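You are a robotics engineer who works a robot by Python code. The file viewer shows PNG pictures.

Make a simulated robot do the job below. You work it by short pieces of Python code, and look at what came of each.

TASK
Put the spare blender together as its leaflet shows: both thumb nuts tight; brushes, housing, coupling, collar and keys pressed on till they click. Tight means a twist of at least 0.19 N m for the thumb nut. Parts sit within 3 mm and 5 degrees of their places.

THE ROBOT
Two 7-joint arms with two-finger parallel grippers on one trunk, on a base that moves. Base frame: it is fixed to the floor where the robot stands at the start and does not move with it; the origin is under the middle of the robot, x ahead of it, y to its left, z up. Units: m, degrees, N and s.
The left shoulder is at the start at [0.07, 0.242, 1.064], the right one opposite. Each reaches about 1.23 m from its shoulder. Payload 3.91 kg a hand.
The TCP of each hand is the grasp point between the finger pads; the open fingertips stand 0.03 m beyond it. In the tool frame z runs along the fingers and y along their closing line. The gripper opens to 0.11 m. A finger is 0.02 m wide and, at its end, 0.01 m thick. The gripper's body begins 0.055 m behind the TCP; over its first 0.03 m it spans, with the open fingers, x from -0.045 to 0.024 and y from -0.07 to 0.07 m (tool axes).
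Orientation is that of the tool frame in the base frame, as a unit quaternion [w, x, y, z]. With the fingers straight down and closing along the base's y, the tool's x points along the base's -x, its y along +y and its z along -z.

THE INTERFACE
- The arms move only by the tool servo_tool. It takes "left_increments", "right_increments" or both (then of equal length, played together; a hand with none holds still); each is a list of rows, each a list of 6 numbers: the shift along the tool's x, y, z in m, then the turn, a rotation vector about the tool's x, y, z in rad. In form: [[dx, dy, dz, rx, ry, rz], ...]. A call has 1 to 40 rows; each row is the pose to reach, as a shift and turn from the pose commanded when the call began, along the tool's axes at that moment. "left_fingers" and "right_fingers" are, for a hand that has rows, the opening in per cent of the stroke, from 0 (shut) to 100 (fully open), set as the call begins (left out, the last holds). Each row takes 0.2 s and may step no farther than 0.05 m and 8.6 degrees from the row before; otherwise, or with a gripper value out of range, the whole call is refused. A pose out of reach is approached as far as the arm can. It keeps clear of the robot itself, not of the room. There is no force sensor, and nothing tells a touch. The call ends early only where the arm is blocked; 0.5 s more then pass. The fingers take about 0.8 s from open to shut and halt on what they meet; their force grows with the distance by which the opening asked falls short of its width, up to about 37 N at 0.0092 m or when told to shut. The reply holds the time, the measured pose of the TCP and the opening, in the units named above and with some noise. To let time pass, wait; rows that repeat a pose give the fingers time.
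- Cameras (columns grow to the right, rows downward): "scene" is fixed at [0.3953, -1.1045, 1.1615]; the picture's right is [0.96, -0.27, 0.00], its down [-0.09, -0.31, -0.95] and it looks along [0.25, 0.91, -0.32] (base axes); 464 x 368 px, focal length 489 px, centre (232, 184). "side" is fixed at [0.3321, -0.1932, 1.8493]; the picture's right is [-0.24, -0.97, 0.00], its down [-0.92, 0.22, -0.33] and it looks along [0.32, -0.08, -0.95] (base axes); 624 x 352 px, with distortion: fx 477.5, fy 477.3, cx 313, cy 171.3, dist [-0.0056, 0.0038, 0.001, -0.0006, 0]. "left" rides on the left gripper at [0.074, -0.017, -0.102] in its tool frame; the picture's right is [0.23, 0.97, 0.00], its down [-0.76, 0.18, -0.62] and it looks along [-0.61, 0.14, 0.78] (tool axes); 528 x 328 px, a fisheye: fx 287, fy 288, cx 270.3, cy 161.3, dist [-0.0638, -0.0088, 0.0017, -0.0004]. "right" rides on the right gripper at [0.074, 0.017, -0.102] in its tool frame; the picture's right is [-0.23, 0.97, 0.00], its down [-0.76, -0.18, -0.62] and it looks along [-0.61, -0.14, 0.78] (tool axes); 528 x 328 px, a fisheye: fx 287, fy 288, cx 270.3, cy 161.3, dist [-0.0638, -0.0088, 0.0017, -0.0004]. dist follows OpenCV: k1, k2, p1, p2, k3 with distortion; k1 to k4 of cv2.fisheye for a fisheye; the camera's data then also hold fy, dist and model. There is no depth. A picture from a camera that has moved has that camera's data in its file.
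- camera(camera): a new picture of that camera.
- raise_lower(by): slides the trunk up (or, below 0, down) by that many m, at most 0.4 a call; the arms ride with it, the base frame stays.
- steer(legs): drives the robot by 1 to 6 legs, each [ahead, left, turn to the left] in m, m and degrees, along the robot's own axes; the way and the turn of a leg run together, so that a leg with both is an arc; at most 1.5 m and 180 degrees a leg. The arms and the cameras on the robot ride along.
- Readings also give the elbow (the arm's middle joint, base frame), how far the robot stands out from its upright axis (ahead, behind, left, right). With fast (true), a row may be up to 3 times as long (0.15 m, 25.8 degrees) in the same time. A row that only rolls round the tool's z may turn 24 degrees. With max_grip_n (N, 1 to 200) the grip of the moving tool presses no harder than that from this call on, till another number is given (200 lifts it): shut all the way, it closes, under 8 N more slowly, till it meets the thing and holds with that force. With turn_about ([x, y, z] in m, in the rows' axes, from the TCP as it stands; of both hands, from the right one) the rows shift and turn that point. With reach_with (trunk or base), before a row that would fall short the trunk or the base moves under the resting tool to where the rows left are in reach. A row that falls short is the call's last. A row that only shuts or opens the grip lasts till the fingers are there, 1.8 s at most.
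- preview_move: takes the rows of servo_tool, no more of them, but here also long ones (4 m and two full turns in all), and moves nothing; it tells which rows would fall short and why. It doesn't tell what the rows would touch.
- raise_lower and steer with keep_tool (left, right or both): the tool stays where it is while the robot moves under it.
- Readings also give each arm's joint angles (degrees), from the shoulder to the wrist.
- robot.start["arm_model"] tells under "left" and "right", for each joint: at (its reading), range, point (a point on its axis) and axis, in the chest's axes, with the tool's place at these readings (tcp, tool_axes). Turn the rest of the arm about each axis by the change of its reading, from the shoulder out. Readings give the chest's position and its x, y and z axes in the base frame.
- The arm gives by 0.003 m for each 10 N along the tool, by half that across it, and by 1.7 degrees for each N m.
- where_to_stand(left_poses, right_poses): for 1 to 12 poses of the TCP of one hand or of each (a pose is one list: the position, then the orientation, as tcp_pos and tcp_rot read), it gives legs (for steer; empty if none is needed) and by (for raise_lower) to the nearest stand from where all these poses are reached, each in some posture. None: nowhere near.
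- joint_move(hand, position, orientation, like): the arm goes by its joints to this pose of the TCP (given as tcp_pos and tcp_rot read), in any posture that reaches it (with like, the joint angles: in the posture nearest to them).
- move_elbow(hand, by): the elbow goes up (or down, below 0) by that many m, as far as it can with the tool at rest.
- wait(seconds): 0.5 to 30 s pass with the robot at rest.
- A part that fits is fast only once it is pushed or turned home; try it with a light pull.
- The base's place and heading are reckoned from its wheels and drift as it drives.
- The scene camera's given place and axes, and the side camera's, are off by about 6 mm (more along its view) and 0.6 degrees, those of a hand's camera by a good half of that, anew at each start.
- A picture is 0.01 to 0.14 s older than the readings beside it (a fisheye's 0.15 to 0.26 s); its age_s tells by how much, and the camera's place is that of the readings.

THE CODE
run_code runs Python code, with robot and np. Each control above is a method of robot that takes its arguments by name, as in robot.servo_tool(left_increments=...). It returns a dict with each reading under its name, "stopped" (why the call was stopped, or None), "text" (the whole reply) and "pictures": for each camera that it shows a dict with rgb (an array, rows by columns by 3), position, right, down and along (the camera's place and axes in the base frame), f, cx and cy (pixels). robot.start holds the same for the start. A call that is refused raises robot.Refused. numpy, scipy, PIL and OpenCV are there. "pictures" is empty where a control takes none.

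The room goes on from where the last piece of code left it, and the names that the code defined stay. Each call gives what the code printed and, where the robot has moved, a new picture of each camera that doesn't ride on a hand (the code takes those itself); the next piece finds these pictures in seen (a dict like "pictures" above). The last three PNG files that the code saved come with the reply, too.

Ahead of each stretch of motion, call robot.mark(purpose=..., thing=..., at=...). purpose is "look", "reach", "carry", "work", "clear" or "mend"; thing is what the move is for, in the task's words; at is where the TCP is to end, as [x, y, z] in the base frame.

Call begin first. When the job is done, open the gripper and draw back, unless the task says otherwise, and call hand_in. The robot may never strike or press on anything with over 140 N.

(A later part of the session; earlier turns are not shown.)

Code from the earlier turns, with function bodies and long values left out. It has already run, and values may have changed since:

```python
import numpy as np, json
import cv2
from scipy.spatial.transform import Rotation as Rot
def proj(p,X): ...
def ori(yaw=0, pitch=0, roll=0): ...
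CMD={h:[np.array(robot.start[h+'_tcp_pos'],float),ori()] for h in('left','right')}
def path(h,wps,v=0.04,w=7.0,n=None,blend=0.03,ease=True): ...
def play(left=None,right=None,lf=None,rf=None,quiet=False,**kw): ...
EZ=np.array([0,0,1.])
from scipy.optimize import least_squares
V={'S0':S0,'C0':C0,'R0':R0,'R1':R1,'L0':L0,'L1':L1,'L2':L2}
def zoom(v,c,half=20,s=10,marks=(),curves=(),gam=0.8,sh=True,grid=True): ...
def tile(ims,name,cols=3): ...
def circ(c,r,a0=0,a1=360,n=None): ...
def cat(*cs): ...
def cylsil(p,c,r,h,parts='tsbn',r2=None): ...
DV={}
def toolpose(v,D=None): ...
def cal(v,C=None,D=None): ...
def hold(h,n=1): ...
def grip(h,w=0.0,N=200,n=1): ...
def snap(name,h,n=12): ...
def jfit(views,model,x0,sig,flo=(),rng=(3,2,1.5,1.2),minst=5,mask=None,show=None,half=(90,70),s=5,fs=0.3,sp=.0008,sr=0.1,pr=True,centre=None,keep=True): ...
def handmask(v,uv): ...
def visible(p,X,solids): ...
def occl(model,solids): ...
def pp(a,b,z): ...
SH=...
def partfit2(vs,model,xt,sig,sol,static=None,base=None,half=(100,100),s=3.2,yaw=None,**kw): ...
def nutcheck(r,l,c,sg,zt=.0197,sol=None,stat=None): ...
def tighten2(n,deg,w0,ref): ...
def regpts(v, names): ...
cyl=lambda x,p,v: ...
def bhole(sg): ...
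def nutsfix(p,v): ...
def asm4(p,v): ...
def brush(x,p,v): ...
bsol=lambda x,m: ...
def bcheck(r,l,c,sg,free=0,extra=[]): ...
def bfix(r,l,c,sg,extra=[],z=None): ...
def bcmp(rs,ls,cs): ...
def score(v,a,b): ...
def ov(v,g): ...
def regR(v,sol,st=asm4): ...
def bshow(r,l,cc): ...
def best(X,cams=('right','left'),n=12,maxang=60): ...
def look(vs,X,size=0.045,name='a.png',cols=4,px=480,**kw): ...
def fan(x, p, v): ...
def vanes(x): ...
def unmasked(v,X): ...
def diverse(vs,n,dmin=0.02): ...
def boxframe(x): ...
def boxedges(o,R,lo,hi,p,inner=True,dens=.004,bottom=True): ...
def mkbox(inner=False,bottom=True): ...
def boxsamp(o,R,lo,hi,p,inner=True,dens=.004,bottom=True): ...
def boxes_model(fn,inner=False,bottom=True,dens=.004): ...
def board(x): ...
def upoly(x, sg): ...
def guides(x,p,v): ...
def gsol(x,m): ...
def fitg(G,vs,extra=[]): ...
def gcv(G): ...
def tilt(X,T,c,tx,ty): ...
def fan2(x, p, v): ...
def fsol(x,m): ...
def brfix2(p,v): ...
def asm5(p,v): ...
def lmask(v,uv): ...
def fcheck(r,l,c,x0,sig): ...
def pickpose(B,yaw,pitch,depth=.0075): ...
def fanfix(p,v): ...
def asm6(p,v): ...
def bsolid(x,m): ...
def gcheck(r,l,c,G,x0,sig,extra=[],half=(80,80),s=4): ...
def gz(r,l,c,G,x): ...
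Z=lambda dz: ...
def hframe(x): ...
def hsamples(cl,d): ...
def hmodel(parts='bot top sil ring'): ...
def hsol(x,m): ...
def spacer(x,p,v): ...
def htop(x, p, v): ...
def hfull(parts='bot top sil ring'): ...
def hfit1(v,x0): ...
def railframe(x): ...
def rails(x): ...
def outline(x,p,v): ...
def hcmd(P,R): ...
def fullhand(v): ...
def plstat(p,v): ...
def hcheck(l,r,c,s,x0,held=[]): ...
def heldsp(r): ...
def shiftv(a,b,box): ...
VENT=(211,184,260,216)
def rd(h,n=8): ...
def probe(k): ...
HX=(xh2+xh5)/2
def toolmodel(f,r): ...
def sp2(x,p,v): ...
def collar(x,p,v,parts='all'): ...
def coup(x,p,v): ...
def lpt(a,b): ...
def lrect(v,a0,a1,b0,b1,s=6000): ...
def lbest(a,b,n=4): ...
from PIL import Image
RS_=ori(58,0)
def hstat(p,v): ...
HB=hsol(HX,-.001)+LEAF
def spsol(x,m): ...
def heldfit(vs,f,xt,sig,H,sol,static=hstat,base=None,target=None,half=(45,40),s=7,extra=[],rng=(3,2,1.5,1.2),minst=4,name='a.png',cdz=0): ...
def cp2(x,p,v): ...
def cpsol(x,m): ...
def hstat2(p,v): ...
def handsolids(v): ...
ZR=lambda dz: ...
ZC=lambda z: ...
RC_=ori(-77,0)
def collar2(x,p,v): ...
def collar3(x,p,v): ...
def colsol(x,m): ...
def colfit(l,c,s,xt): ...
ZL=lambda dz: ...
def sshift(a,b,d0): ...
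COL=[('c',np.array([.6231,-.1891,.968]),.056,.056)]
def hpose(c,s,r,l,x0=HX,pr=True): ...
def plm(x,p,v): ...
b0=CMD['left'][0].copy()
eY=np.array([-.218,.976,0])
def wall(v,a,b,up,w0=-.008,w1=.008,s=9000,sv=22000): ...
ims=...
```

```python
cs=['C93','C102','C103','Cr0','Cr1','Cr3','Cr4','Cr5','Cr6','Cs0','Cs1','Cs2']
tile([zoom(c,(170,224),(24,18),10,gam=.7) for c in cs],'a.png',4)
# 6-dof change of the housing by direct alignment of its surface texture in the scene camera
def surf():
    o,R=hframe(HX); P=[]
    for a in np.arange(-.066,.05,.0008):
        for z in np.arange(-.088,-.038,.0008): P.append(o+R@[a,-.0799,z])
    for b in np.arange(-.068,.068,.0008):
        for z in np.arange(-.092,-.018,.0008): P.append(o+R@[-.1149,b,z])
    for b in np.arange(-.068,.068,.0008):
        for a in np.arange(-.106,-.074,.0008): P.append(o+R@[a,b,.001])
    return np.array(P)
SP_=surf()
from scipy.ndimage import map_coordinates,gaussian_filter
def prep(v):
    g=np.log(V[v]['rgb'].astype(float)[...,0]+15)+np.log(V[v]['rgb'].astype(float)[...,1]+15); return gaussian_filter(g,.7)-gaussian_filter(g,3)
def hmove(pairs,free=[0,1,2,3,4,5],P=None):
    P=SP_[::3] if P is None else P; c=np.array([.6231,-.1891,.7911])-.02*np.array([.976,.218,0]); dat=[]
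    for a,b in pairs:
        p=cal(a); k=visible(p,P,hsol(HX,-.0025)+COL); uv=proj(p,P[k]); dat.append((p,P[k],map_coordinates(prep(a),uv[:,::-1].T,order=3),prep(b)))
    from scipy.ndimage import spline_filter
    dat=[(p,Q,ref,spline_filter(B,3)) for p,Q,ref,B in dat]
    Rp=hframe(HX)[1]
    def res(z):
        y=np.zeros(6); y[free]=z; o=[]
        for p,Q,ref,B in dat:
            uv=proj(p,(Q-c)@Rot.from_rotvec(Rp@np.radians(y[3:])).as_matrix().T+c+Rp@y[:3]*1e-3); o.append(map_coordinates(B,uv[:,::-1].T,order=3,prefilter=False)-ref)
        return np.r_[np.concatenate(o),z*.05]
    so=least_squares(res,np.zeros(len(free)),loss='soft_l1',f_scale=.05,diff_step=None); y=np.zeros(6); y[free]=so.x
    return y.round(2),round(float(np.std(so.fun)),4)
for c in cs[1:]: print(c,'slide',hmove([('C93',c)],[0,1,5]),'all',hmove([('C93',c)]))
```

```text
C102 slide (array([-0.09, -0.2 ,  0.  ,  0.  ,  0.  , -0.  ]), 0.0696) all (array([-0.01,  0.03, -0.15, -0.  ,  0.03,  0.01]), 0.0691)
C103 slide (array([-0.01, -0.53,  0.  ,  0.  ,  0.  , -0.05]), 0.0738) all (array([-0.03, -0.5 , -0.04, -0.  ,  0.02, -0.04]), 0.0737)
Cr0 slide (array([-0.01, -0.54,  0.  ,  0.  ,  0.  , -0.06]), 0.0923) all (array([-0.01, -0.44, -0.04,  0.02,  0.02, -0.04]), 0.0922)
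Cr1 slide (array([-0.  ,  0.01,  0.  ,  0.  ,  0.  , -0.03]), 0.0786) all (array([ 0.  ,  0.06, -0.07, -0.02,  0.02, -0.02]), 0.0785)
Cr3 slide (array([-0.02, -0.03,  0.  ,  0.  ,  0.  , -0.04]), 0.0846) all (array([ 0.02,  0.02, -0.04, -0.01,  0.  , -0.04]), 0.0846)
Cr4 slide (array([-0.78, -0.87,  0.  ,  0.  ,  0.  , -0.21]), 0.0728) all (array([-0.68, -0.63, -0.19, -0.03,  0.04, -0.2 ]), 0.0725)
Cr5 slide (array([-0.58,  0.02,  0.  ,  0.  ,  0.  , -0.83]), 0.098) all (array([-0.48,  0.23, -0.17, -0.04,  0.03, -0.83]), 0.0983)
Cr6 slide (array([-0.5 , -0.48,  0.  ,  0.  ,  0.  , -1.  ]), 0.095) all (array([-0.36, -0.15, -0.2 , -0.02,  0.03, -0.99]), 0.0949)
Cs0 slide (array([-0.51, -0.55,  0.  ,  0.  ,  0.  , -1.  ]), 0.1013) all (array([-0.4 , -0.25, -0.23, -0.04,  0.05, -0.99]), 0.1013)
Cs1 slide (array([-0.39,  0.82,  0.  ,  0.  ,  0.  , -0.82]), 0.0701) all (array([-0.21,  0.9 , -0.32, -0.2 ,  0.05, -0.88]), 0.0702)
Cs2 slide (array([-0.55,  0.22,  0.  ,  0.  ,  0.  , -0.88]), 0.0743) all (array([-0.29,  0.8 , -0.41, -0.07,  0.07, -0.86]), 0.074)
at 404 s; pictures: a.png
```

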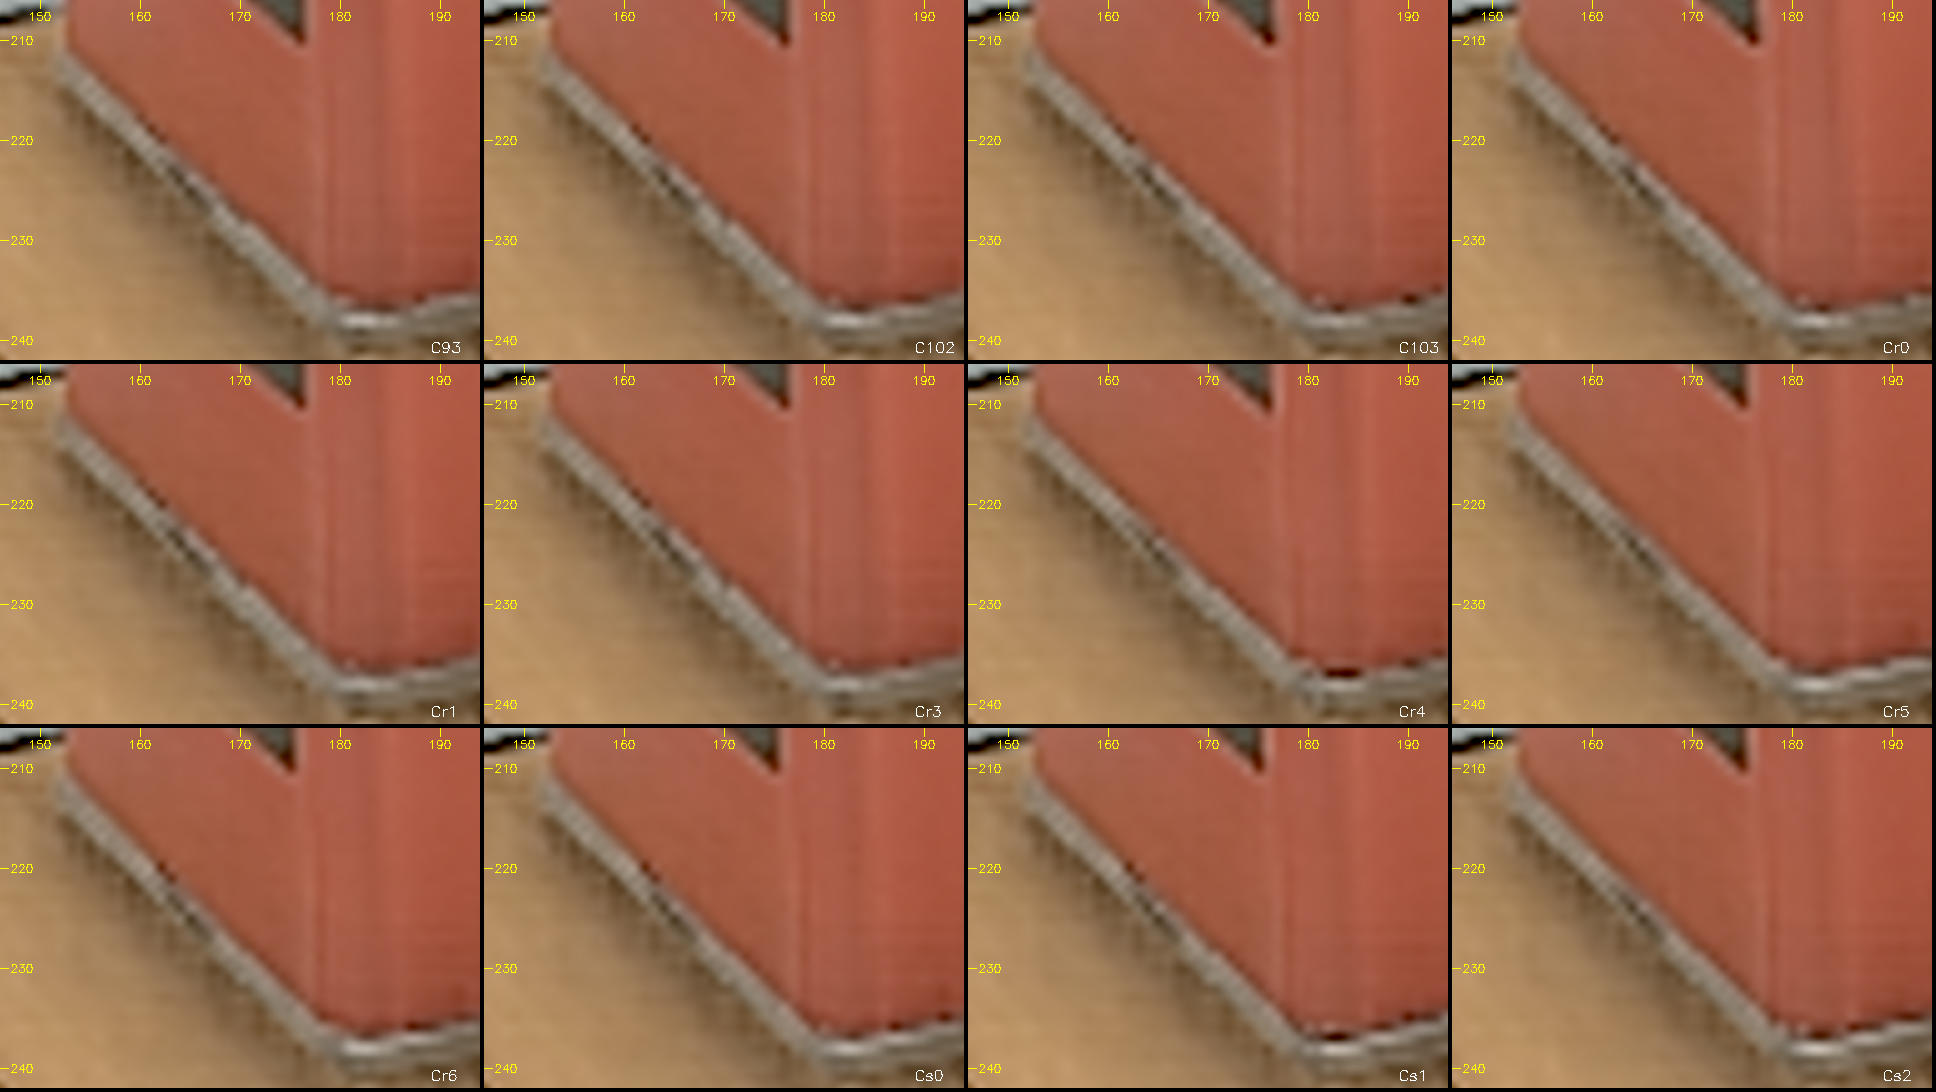

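```python
pC=cal('C91'); hr=fullhand('R132'); t,R=toolpose('R132'); hr=hr+[('b',t,R,(-.02,-.032,-.06),(.02,.032,.047))]
def surf2():
    o,R=hframe(HX); P=list(SP_[::3])
    for z in np.arange(-.115,-.01,.0005):
        for d in np.arange(-.004,.004,.001):
            P.append(o+R@[.0735+d,-.073,z]); P.append(o+R@[-.1135,.073+d,z])
    return np.array(P)
P2=surf2(); k=visible(pC,P2+[0,0,.002],hr)&visible(pC,P2+[0,0,-.002],hr)&visible(pC,P2+[.004,0,0],hr)&visible(pC,P2-[.004,0,0],hr); P2=P2[k]; print(len(P2))
for c in ['C80','C81','C82','C83','C84','C86','C87','C88','C89','Cp0','Cp1','Cp2','Cp3','Cp4','Cp7','C92']:
    print(c,hmove([('C91',c)],[0,1,5],P2),hmove([('C91',c)],P=P2))
print('side+scene')
for c,s in(('Cr3','S18'),('Cr6','S19'),('Cs0','S20'),('Cs1','S21'),('Cs2','S22')): print(c,hmove([('C102',c),('S17',s)]))
for c,s in(('C93','S14'),('C101','S15')): print(c,hmove([('C102',c),('S17',s)]))
```

```text
5113
C80 (array([ 5.64,  7.62,  0.  ,  0.  ,  0.  , -0.98]), 0.0657) (array([-0.13, -0.98,  0.88, -1.58,  0.83, -0.13]), 0.0582)
C81 (array([ 1.12,  1.49,  0.  ,  0.  ,  0.  , -0.13]), 0.039) (array([-0.23, -0.8 ,  0.12, -0.54,  0.2 ,  0.01]), 0.0366)
C82 (array([-0.04, -0.01,  0.  ,  0.  ,  0.  , -0.05]), 0.014) (array([ 0.01,  0.02, -0.06, -0.02, -0.01, -0.06]), 0.0139)
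C83 (array([-0.02, -0.  ,  0.  ,  0.  ,  0.  , -0.06]), 0.0123) (array([ 0.07,  0.1 , -0.07, -0.01, -0.02, -0.07]), 0.0122)
C84 (array([ 5.48,  7.89,  0.  ,  0.  ,  0.  , -0.82]), 0.0664) (array([-0.29, -0.91,  0.96, -1.6 ,  0.77, -0.  ]), 0.0569)
C86 (array([ 3.79,  5.26,  0.  ,  0.  ,  0.  , -0.58]), 0.057) (array([-0.21, -0.83,  0.58, -1.19,  0.61, -0.03]), 0.0482)
C87 (array([ 2.91,  3.72,  0.  ,  0.  ,  0.  , -0.32]), 0.0529) (array([-0.25, -0.93,  0.73, -0.79,  0.51,  0.1 ]), 0.0468)
C88 (array([-0.03,  0.02,  0.  ,  0.  ,  0.  ,  0.09]), 0.0142) (array([ 0.1 ,  0.2 , -0.13, -0.03, -0.  ,  0.08]), 0.0141)
C89 (array([ 8.55, 12.3 ,  0.  ,  0.  ,  0.  , -1.29]), 0.0859) (array([-0.25, -0.97,  1.93, -2.06,  0.99,  0.  ]), 0.0775)
Cp0 (array([ 4.26,  5.82,  0.  ,  0.  ,  0.  , -0.62]), 0.0599) (array([-0.24, -0.91,  0.74, -1.23,  0.68,  0.01]), 0.0521)
Cp1 (array([ 1.99,  2.44,  0.  ,  0.  ,  0.  , -0.25]), 0.048) (array([-0.2 , -0.93,  0.54, -0.59,  0.34,  0.02]), 0.0443)
Cp2 (array([ 1.68,  2.06,  0.  ,  0.  ,  0.  , -0.13]), 0.0472) (array([-0.12, -0.68,  0.44, -0.51,  0.33,  0.07]), 0.044)
Cp3 (array([ 1.3 ,  1.44,  0.  ,  0.  ,  0.  , -0.12]), 0.0444) (array([-0.1 , -0.7 ,  0.49, -0.3 ,  0.2 ,  0.03]), 0.0424)
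Cp4 (array([-0.08, -0.  ,  0.  ,  0.  ,  0.  ,  0.06]), 0.0143) (array([-0.04,  0.07, -0.09, -0.04,  0.03,  0.05]), 0.0142)
Cp7 (array([ 0., -0.,  0.,  0.,  0., -0.]), 0.003) (array([-0.03, -0.05,  0.01, -0.01,  0.  ,  0.  ]), 0.003)
C92 (array([-0.04, -0.01,  0.  ,  0.  ,  0.  ,  0.02]), 0.0157) (array([-0.01,  0.07, -0.06, -0.02,  0.04,  0.02]), 0.0155)
side+scene
Cr3 (array([-0.02, -0.08,  0.11,  0.  , -0.01, -0.06]), 0.0537)
Cr6 (array([-0.34, -0.07,  0.05,  0.05, -0.03, -0.96]), 0.0546)
Cs0 (array([-0.38, -0.33, -0.02, -0.01, -0.  , -1.02]), 0.0748)
Cs1 (array([-0.4 ,  0.56,  0.07, -0.13, -0.  , -0.87]), 0.0567)
Cs2 (array([-0.4 ,  0.57, -0.1 , -0.03,  0.02, -0.86]), 0.0545)
C93 (array([ 0.01, -0.04,  0.09, -0.02, -0.01, -0.02]), 0.0541)
C101 (array([-0.02, -0.01,  0.02, -0.  , -0.  ,  0.02]), 0.0598)
at 404 s; pictures: none, as the robot has not moved
```

```python
ZP=lambda z:(np.array([.6232,-.1888,z]),RC_)
robot.mark(purpose='mend',thing='housing',at=ZP(.9963)[0].tolist())
c0=CMD['left'][0].copy()
play(left=[(np.array([c0[0],c0[1]-.0008,.988]),RC_),ZP(.999),ZP(1.003)],max_grip_n=200)
play(left=[ZP(1.003),ZP(1.002),ZP(.999),ZP(.996),ZP(.9935)],lf=.092)
snap('Ct0','scene'); snap('S23','side'); print(hmove([('C102','Ct0'),('S17','S23')]))
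play(left=[ZP(.990),ZP(.9865),ZP(.9865)])
snap('Ct1','scene'); snap('S24','side'); snap('L128','left'); print(hmove([('C102','Ct1'),('S17','S24')]))
tile([zoom('L128',(264,164),(264,164),1.8),zoom('Ct1',(216,140),(66,41),7.2)],'a.png',2)
```

```text
left t=405.2 pos [ 0.6227 -0.1888  1.0004] err mm [-0.5  0.  -2.6] ypr [-76.93  -0.11  -0.23] rerr [0.05 0.25 0.07] w 0.1103 q [102.2, 11.7, -88.1, 103.4, 102.2, -91.2, 15.1] 
left t=406.8 pos [ 0.6236 -0.1892  0.9971] err mm [ 0.4 -0.4  3.6] ypr [-76.76   0.02   0.16] rerr [ 0.02 -0.16  0.24] w 0.092 q [102.3, 11.7, -88.8, 103.4, 102.2, -90.6, 15.0] 
(array([-0.41,  0.49, -0.14, -0.07,  0.02, -0.87]), 0.072)
left t=407.5 pos [ 0.6235 -0.1892  0.9971] err mm [ 0.3 -0.4 10.6] ypr [-76.76   0.09   0.07] rerr [-0.07 -0.09  0.24] w 0.092 q [102.1, 11.7, -88.8, 103.3, 102.0, -90.5, 15.0] 
L128 cam-tcp [ 0.6227 -0.1885  0.9965] [-76.79   0.13  -0.02] read [ 0.6235 -0.1892  0.9971] [-76.76   0.09   0.07]
(array([-0.47,  0.5 , -0.18, -0.09,  0.07, -0.85]), 0.0663)
at 408 s; pictures: scene, side, a.png
```

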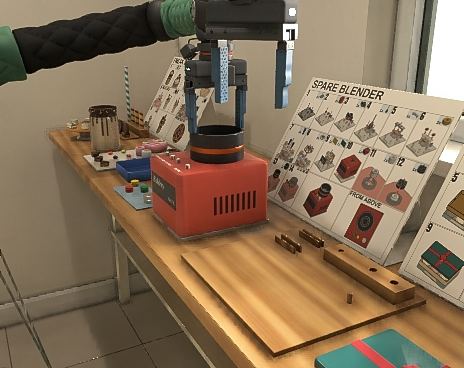

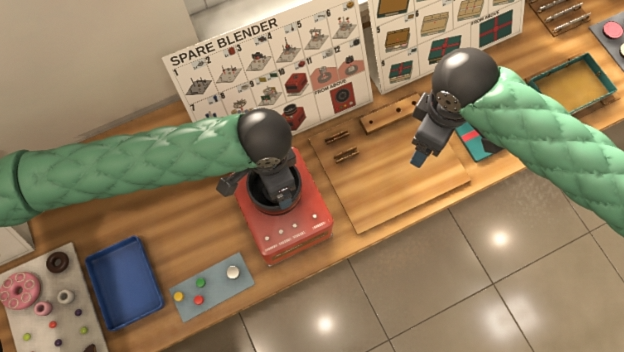

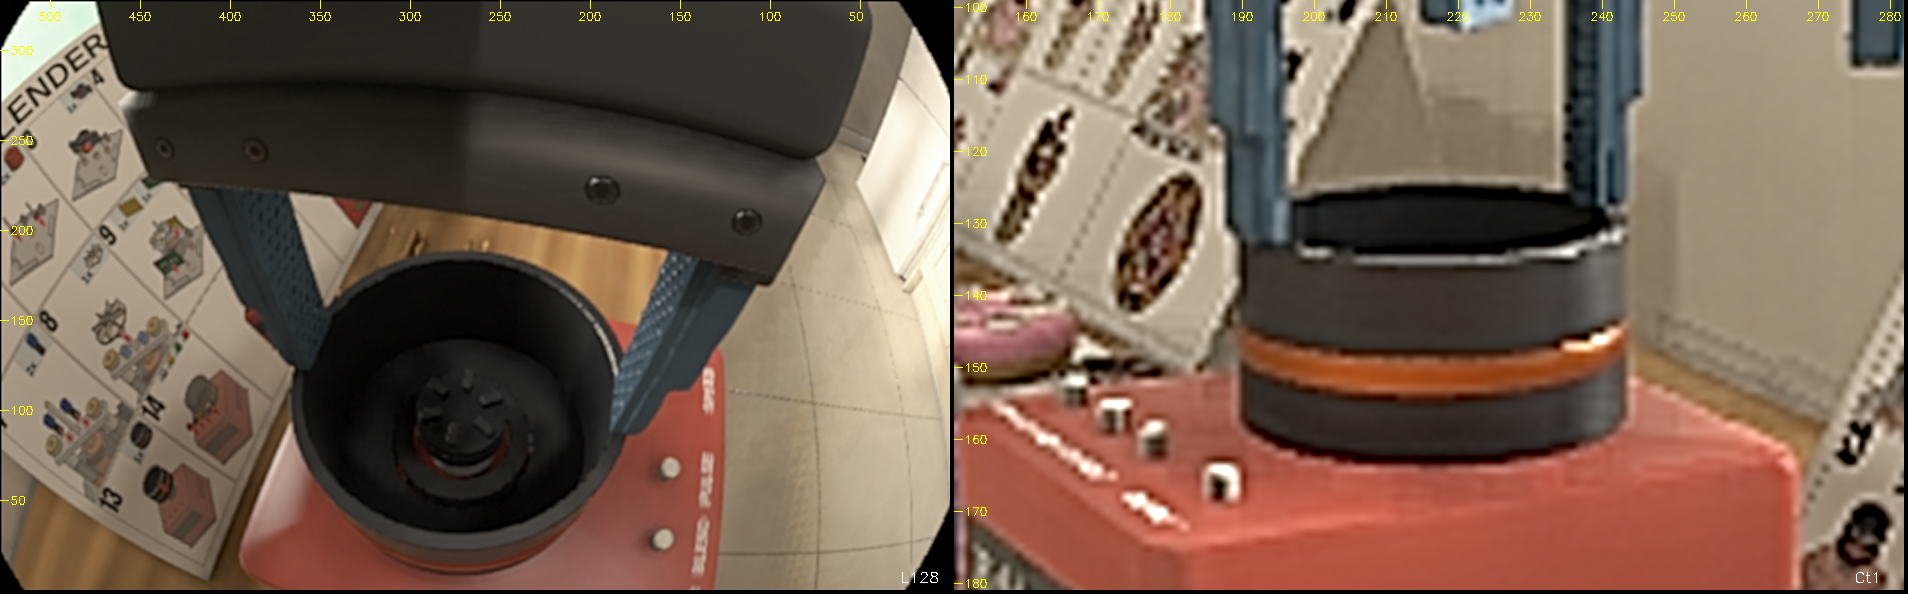

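```python
X=np.array([.6231,-.1892,.865])
names=[v for v in V if v[0]=='L' and v[1:].isdigit() and int(v[1:])<90]
sel=['L5','L15','L30','L45','L60','L75','L85','L88']
look(sel,X,.085,cols=4,name='a.png')
rowsI=[]
for (a0,a1,b0,b1) in ((.01,.22,.035,.125),(.21,.42,.035,.125),(.01,.22,.12,.21)):
    vs=diverse(lbest((a0+a1)/2,(b0+b1)/2,60),2,.04); print(vs)
    rowsI.append(np.hstack([lrect(v,a0,a1,b0,b1,4600)[:410,:960] for v in vs[:2]]))
Image.fromarray(np.vstack([r for r in rowsI if r.shape==rowsI[0].shape])).save('b.png')
```

```text
['L0', 'R45']
['L1', 'L0']
['L1', 'R102']
at 408 s; pictures: a.png, b.png
```

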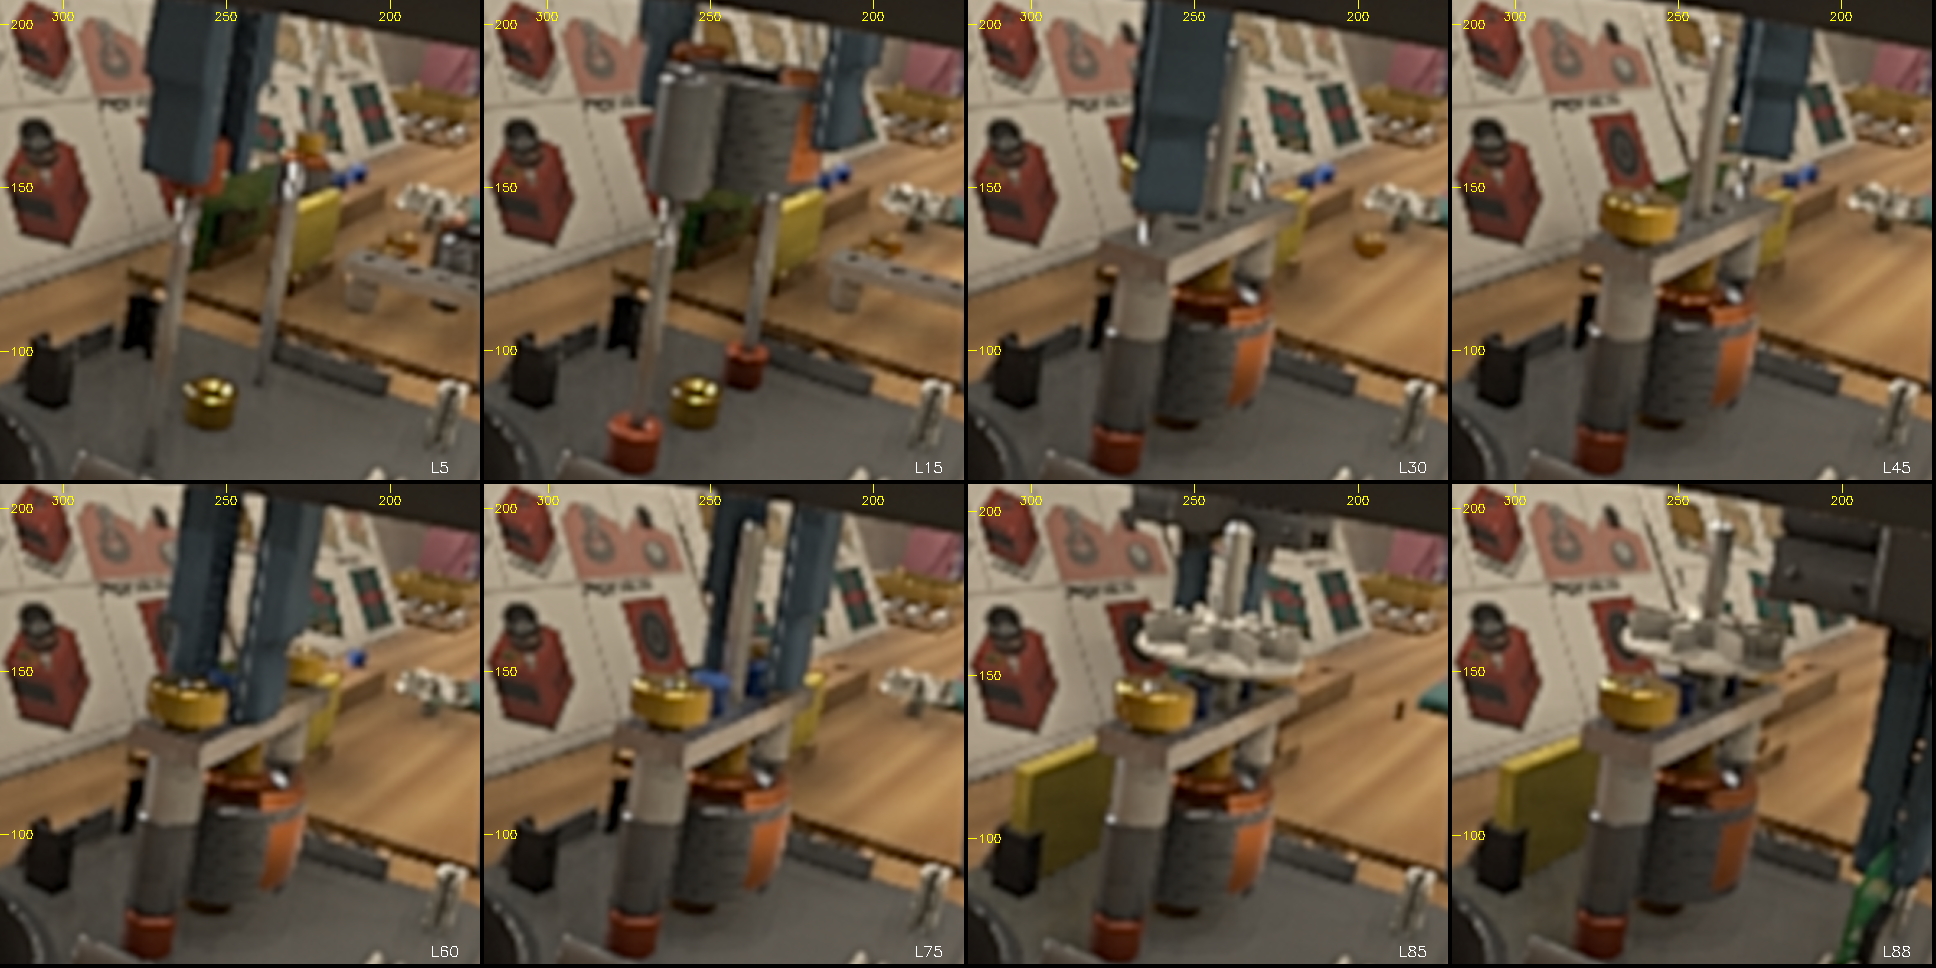

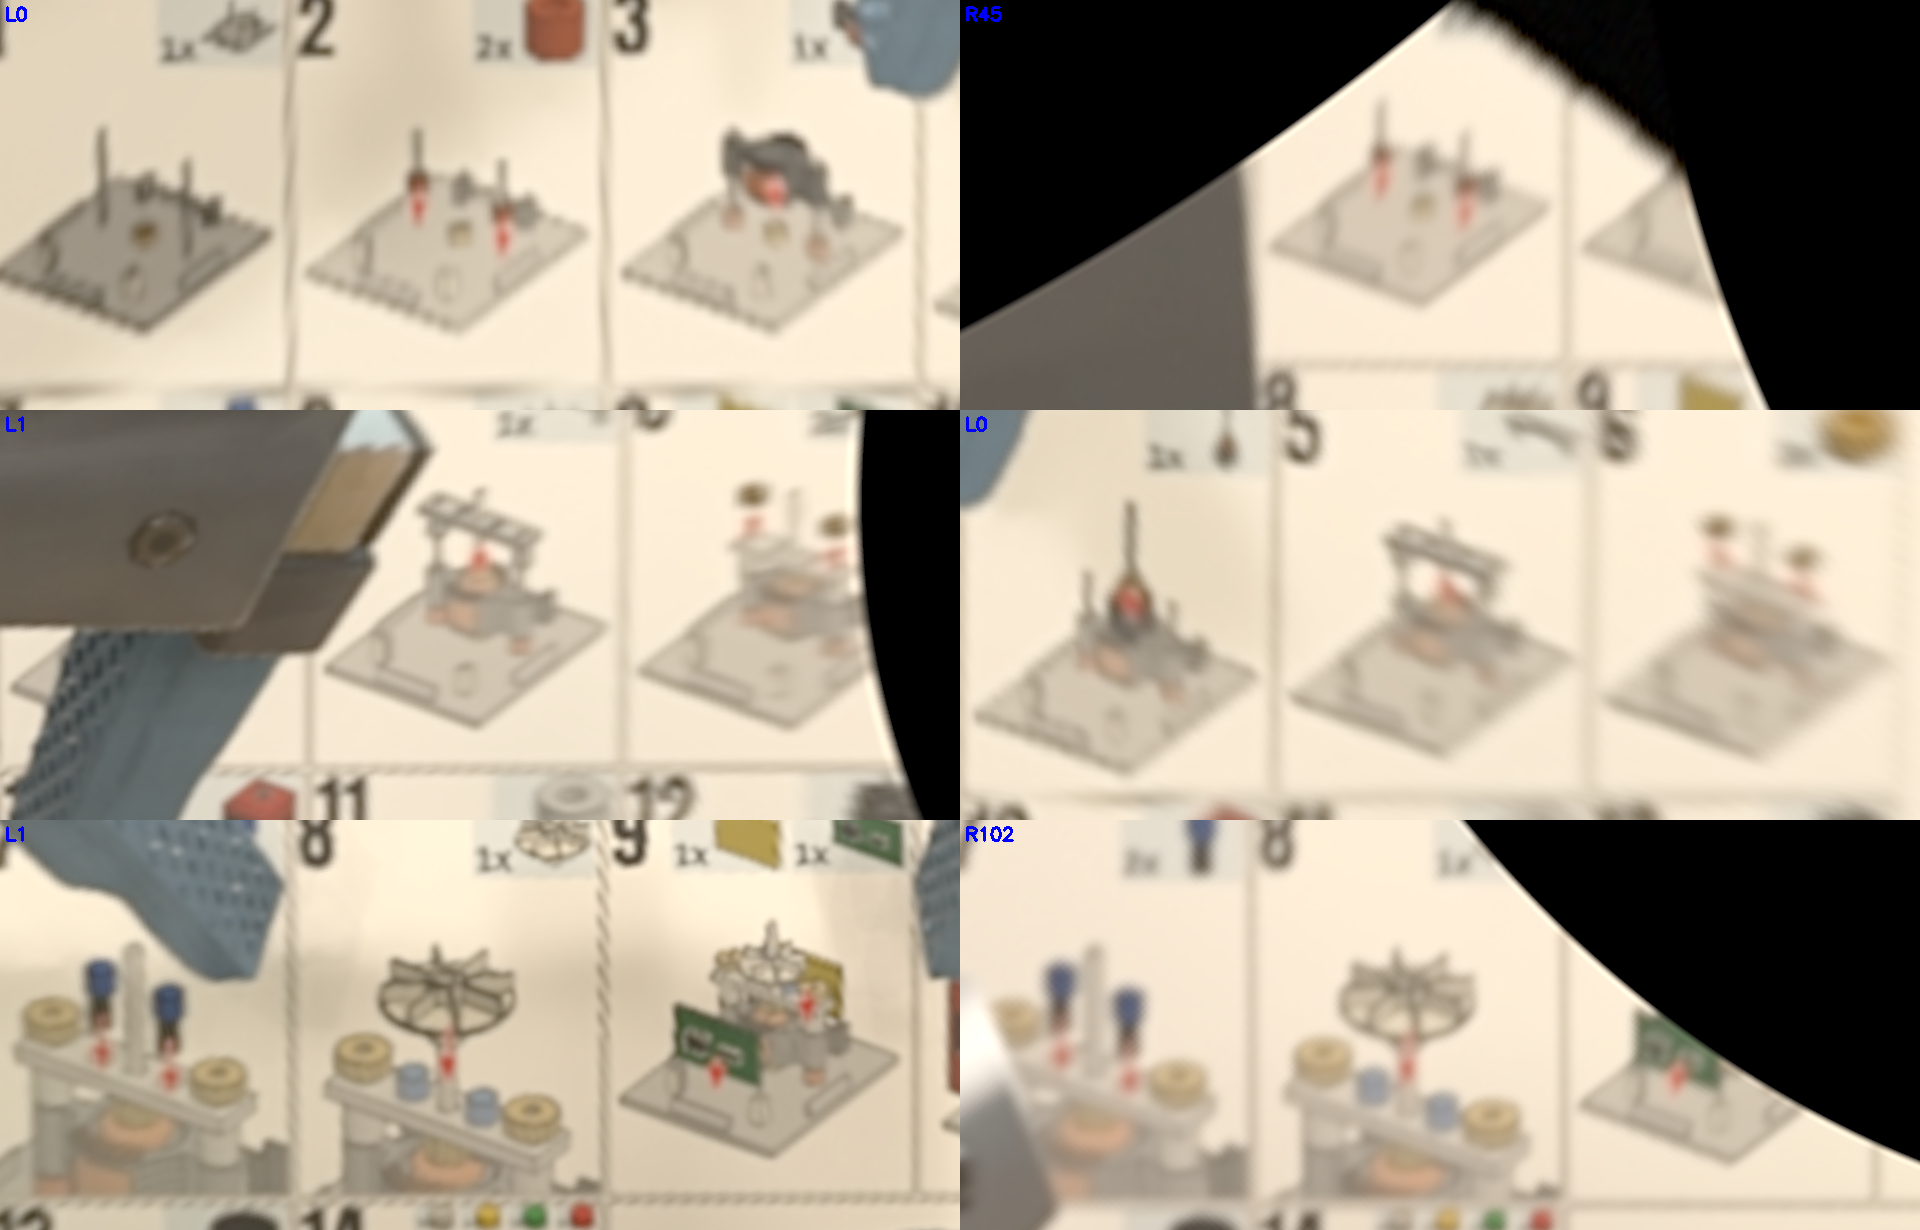

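```python
X=np.array([.6231,-.1892,.862])
vs=[v for v in V if V[v]['cam']=='right' and v[1:].isdigit() and 100<=int(v[1:])<=124 and 'meas' in V[v]]
o=[]
for v in vs:
    p=cal(v); d=p['position']-X; uv=proj(p,X[None])[0]
    if 10<uv[0]<518 and 10<uv[1]<318 and unmasked(v,X): o.append((round(np.degrees(np.arcsin(d[2]/np.linalg.norm(d)))),round(np.linalg.norm(d),2),v))
print(sorted(o))
look(['L78','L88','C70','C72','C77']+[v for a,b,v in sorted(o)[:3]],X,.045,cols=4)
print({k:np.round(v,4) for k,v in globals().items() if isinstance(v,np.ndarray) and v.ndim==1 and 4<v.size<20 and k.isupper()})
```

```text
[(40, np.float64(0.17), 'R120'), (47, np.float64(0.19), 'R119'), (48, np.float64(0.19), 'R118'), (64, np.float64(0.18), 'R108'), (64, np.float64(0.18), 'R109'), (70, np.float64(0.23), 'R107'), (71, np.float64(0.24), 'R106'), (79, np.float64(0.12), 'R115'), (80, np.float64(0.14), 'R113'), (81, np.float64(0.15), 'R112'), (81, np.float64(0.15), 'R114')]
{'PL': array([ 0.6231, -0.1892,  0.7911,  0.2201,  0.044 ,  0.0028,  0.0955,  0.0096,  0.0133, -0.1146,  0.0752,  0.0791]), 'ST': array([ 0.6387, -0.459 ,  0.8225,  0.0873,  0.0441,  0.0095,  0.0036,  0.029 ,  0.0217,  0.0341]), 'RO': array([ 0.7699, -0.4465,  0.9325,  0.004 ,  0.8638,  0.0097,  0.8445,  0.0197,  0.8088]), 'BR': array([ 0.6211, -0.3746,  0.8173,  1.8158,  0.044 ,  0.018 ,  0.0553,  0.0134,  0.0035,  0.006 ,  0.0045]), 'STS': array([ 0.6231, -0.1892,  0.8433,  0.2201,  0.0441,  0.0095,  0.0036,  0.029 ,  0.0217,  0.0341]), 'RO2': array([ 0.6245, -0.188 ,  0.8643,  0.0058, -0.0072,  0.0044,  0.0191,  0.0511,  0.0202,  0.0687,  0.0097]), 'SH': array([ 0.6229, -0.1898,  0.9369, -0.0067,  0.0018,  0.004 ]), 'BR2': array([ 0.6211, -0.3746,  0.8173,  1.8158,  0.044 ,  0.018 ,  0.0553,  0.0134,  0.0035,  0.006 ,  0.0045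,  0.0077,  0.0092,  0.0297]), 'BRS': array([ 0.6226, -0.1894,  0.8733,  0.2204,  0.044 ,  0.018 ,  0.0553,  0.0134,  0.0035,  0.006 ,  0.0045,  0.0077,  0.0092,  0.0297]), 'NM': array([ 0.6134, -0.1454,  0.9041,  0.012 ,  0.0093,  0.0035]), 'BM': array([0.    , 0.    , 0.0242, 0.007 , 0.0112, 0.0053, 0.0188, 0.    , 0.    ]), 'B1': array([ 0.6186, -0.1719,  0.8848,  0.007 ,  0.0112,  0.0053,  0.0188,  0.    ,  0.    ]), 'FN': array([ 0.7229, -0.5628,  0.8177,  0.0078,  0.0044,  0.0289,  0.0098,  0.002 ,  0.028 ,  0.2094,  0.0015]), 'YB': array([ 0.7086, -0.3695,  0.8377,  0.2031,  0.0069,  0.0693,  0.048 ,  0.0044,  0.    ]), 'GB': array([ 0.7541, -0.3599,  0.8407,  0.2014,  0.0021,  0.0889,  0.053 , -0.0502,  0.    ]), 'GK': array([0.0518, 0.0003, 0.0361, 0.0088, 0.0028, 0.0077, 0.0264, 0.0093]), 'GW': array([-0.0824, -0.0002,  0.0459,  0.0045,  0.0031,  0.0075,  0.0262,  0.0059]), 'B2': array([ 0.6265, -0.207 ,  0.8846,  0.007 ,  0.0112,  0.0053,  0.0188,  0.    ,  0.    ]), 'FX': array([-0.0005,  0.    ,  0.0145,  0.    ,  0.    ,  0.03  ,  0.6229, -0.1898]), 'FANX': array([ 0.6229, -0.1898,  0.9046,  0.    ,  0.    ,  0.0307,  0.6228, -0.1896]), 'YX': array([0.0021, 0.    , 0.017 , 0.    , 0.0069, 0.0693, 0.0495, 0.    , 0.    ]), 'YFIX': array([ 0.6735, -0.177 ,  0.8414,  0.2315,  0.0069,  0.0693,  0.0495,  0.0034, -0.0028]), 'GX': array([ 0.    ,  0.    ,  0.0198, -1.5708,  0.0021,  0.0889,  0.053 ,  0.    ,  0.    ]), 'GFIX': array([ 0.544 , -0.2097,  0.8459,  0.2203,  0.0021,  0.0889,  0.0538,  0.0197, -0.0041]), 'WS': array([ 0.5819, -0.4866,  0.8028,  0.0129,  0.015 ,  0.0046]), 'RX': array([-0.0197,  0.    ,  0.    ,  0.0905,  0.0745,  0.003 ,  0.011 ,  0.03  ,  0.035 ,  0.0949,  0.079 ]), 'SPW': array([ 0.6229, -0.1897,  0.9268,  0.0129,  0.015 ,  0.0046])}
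at 408 s; pictures: a.png
```

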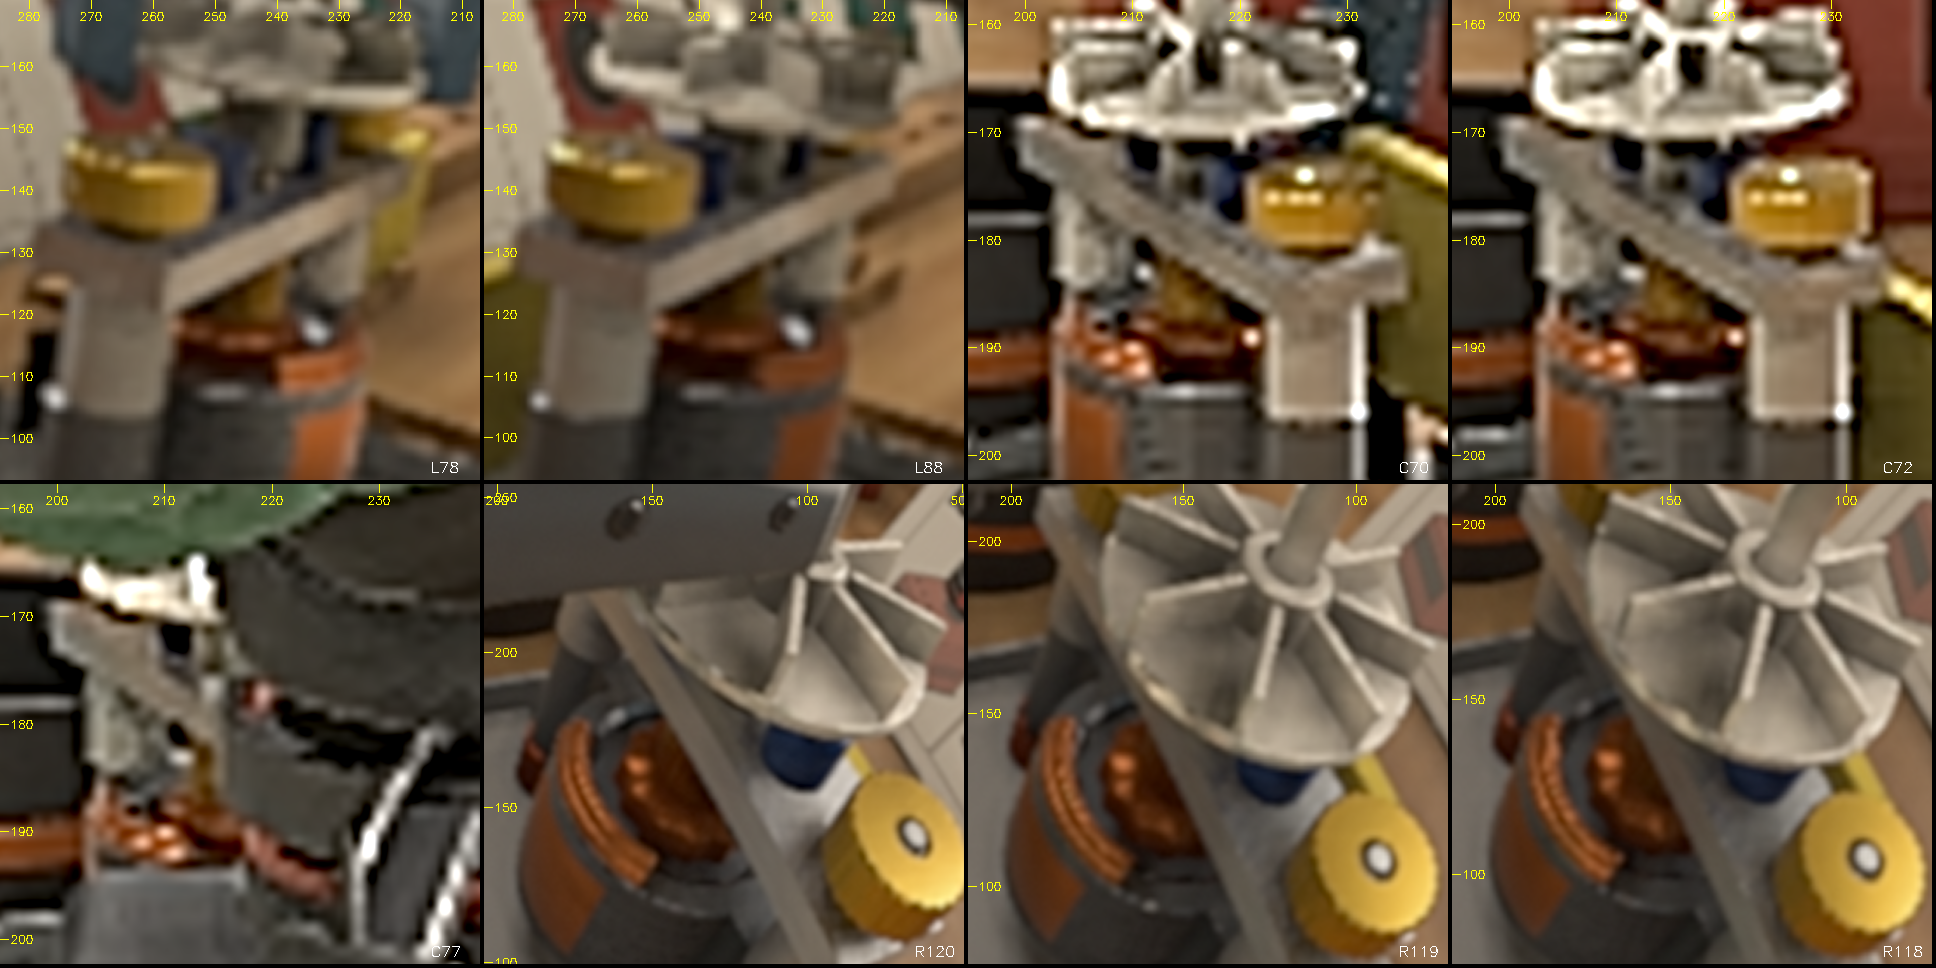

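```python
LW=(np.array([.600,-.035,1.045]),ori(-77,18))
pl=[ZP(.997),ZP(1.012)]
sv=list(CMD['left']); CMD['left']=list(pl[-1]); pl+=path('left',[(np.array([.62,-.17,1.035]),RC_),LW],v=.04); CMD['left']=sv
kq=np.array([.6219,-.1893,.9626])
pr=hold('right',3)+path('right',[(kq+[0,-.03,.085],RS_),(kq+[0,0,.06],RS_),(kq+[0,0,.02],RS_)],v=.04,blend=.025)
for a,b in zip(pl+[pl[-1]]*10,pr): print(a[0].round(3),b[0].round(3),round(np.linalg.norm(a[0]-b[0]),3))
robot.mark(purpose='mend',thing='coupling',at=kq.tolist())
play(left=pl,right=pr+[pr[-1]],rf=.044,lf=.11,max_grip_n=200)
snap('Cu0','scene'); snap('S25','side'); snap('L129','left'); snap('R145','right'); print(hmove([('C102','Cu0')],[0,1,5]))
tile([zoom('L129',(264,164),(264,164),1.8),zoom('R145',(264,164),(264,164),1.8)],'a.png',2)
```

```text
[ 0.623 -0.189  0.997] [ 0.6  -0.47  1.09] 0.297
[ 0.623 -0.189  1.012] [ 0.6  -0.47  1.09] 0.293
[ 0.621 -0.177  1.026] [ 0.6  -0.47  1.09] 0.3
[ 0.616 -0.146  1.037] [ 0.602 -0.451  1.087] 0.309
[ 0.611 -0.11   1.039] [ 0.605 -0.413  1.08 ] 0.305
[ 0.606 -0.074  1.042] [ 0.608 -0.375  1.074] 0.302
[ 0.602 -0.048  1.044] [ 0.612 -0.336  1.067] 0.29
[ 0.6   -0.035  1.045] [ 0.615 -0.298  1.061] 0.264
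[ 0.6   -0.035  1.045] [ 0.618 -0.26   1.054] 0.226
[ 0.6   -0.035  1.045] [ 0.621 -0.223  1.047] 0.189
[ 0.6   -0.035  1.045] [ 0.622 -0.194  1.023] 0.162
[ 0.6   -0.035  1.045] [ 0.622 -0.189  0.996] 0.163
[ 0.6   -0.035  1.045] [ 0.622 -0.189  0.983] 0.168
left t=410.5 pos [ 0.5976 -0.0356  1.0434] err mm [-2.4 -0.6 -1.6] ypr [-76.68  17.93  -0.05] rerr [0.06 0.06 0.31] w 0.1098 q [99.5, 34.1, -80.4, 121.5, 100.2, -80.9, 12.3] 
right t=410.5 pos [ 0.6227 -0.1883  0.9811] err mm [ 0.8  1.  -1.5] ypr [58.05 -0.26  0.01] rerr [-0.21  0.14  0.05] w 0.0437 q [-42.2, 137.7, 46.2, 123.7, 115.2, -67.0, 4.9] 
L129 cam-tcp [ 0.5974 -0.0363  1.0436] [-76.89  17.97   0.09] read [ 0.5976 -0.0356  1.0434] [-76.68  17.93  -0.05]
R145 cam-tcp [ 0.6225 -0.1906  0.9814] [57.96 -0.12  0.02] read [ 0.6227 -0.1883  0.9811] [58.05 -0.26  0.01]
(array([-0.45,  0.44,  0.  ,  0.  ,  0.  , -0.87]), 0.0666)
at 411 s; pictures: scene, side, a.png
```

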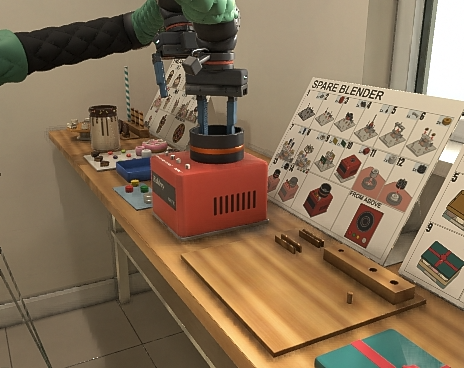

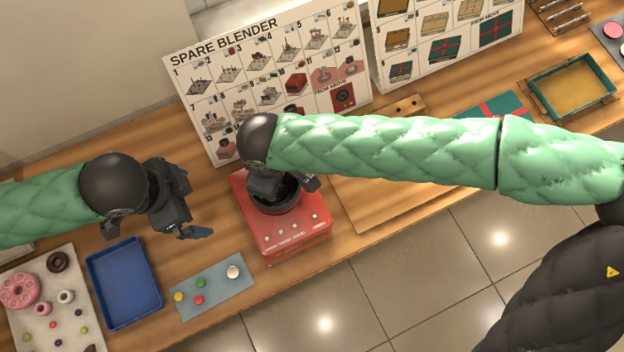

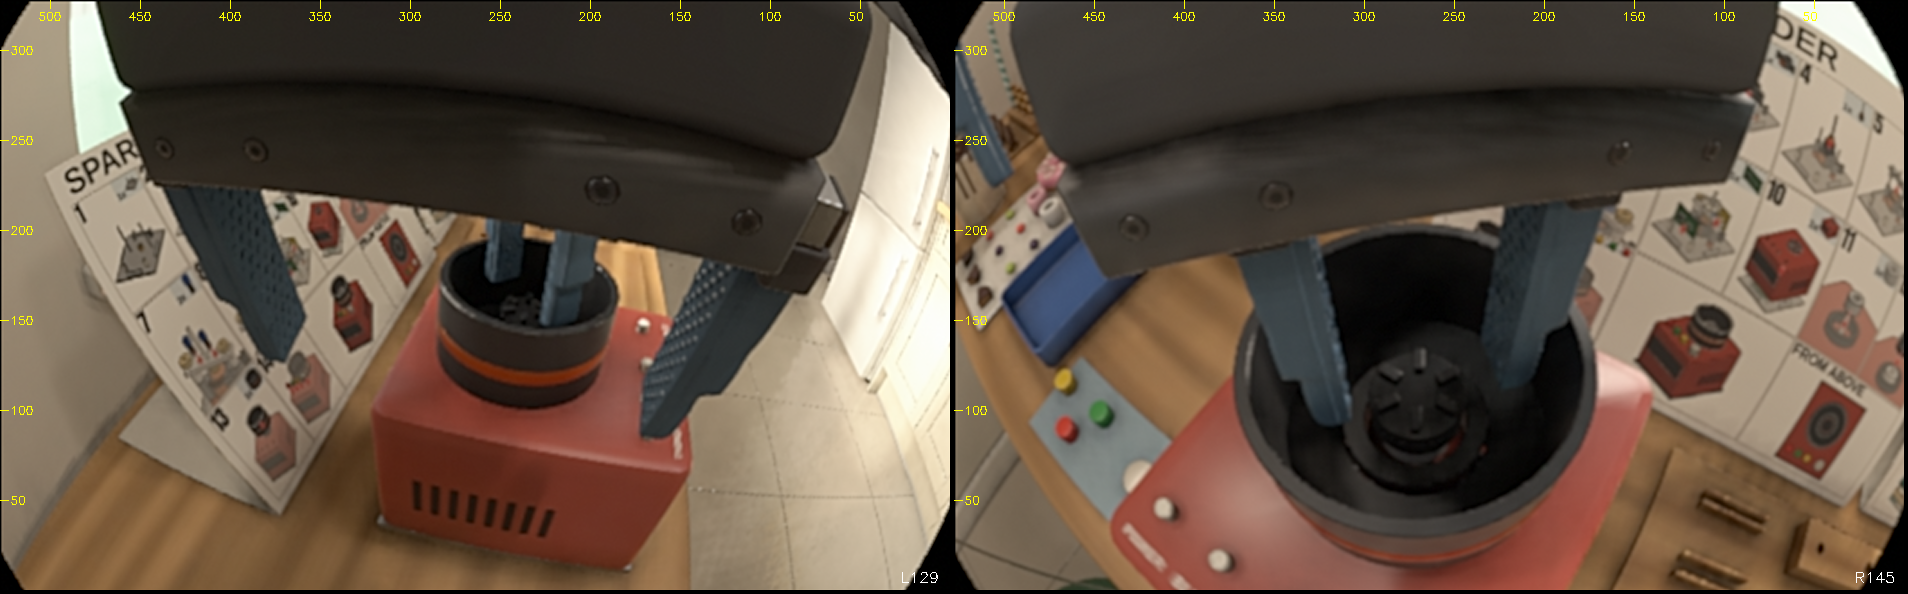

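```python
def hnow(d):
    x=HX.copy(); Rp=hframe(HX)[1]; x[:3]+=Rp@[d[0]*1e-3,d[1]*1e-3+.02*np.radians(d[5]),0]; x[3]+=np.radians(d[5]); return x
def colrim(c,p):
    d=p['position']-c; az=np.degrees(np.arctan2(d[1],d[0]))
    return cat(circ(c-.0004*EZ,.05285,az+70,az+290,36),circ(c-.0004*EZ,.04808,az-75,az+75,24),cylsil(p,c,.053,.0536,'b'))
def regH(v,x,held=[],show=False):
    DV.pop(v,None); c=x[:3]+[0,0,.0536]
    m1=occl(lambda y,p,v:hfull()(x,p,v),handsolids(v)+held+[('c',c+[0,0,.002],.055,.056)]+HB); m2=occl(lambda y,p,v:colrim(c,p),handsolids(v)+held)
    ims=[]; jfit([v],lambda y,p,v:cat(m1(y,p,v),m2(y,p,v)),[0.],[1.],flo=[v],mask=handmask,minst=4,rng=(5,4,3,2,1.5),show=ims,half=(200,120),s=4)
    if show: tile(ims,'a.png',1)
    return toolpose(v)
HN=hnow([-.45,.45,0,0,0,-.87]); t,R=regH('R145',HN,show=True)
print('shaft in tool',R.T@(np.r_[SH[:2],.9409]-t))
dxy=SH[:2]-t[:2]; kq2=np.r_[CMD['right'][0][:2]+dxy*.8,CMD['right'][0][2]-(t[2]-.9609)]; print(kq2)
ZR=lambda dz:(kq2+[0,0,dz],RS_)
play(right=[ZR(d) for d in(.015,.007,.002,0)])
grip('right',0.0,200)
snap('R146','right'); snap('Cu1','scene'); snap('L130','left'); regH('R146',HN);
```

```text
fit [0.0] sd [1000.0] [('R145', 107, 0.28)]
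   R145 tcp [ 0.6231 -0.1902  0.9828] [57.93 -0.22  0.1 ] sd [0.11 0.11 0.19] -cam [0.6 0.4 1.3] -read [ 0.4 -1.9  1.7] -cmd [ 1.2 -0.9  0.2]
shaft in tool [-0.0004  0.0004  0.0419]
[ 0.6217 -0.189   0.9607]
right t=411.7 pos [ 0.6236 -0.1883  0.9588] err mm [ 1.9  0.7 -1.9] ypr [57.9  -0.16 -0.04] rerr [-0.16  0.04 -0.1 ] w 0.0437 q [-43.4, 138.0, 45.2, 124.2, 113.4, -65.2, 5.8] 
right t=412.5 pos [ 0.6235 -0.1898  0.9581] err mm [ 1.8 -0.8 -2.6] ypr [57.9  -0.15  0.21] rerr [-0.01  0.26 -0.1 ] w 0.0306 q [-43.5, 138.1, 45.2, 124.1, 113.6, -65.2, 5.7] 
R146 cam-tcp [ 0.6232 -0.19    0.9586] [57.91 -0.13  0.22] read [ 0.6235 -0.1898  0.9581] [57.9  -0.15  0.21]
L130 cam-tcp [ 0.5977 -0.0362  1.0434] [-76.88  17.97   0.07] read [ 0.5978 -0.0356  1.0431] [-76.68  17.93  -0.05]
fit [0.0] sd [1000.0] [('R146', 102, 0.23)]
   R146 tcp [ 0.6236 -0.19    0.9586] [57.82 -0.18  0.3 ] sd [0.09 0.09 0.18] -cam [0.4 0.  0. ] -read [ 0.1 -0.2  0.5] -cmd [ 1.9 -1.  -2.2]
at 413 s; pictures: scene, side, a.png
```

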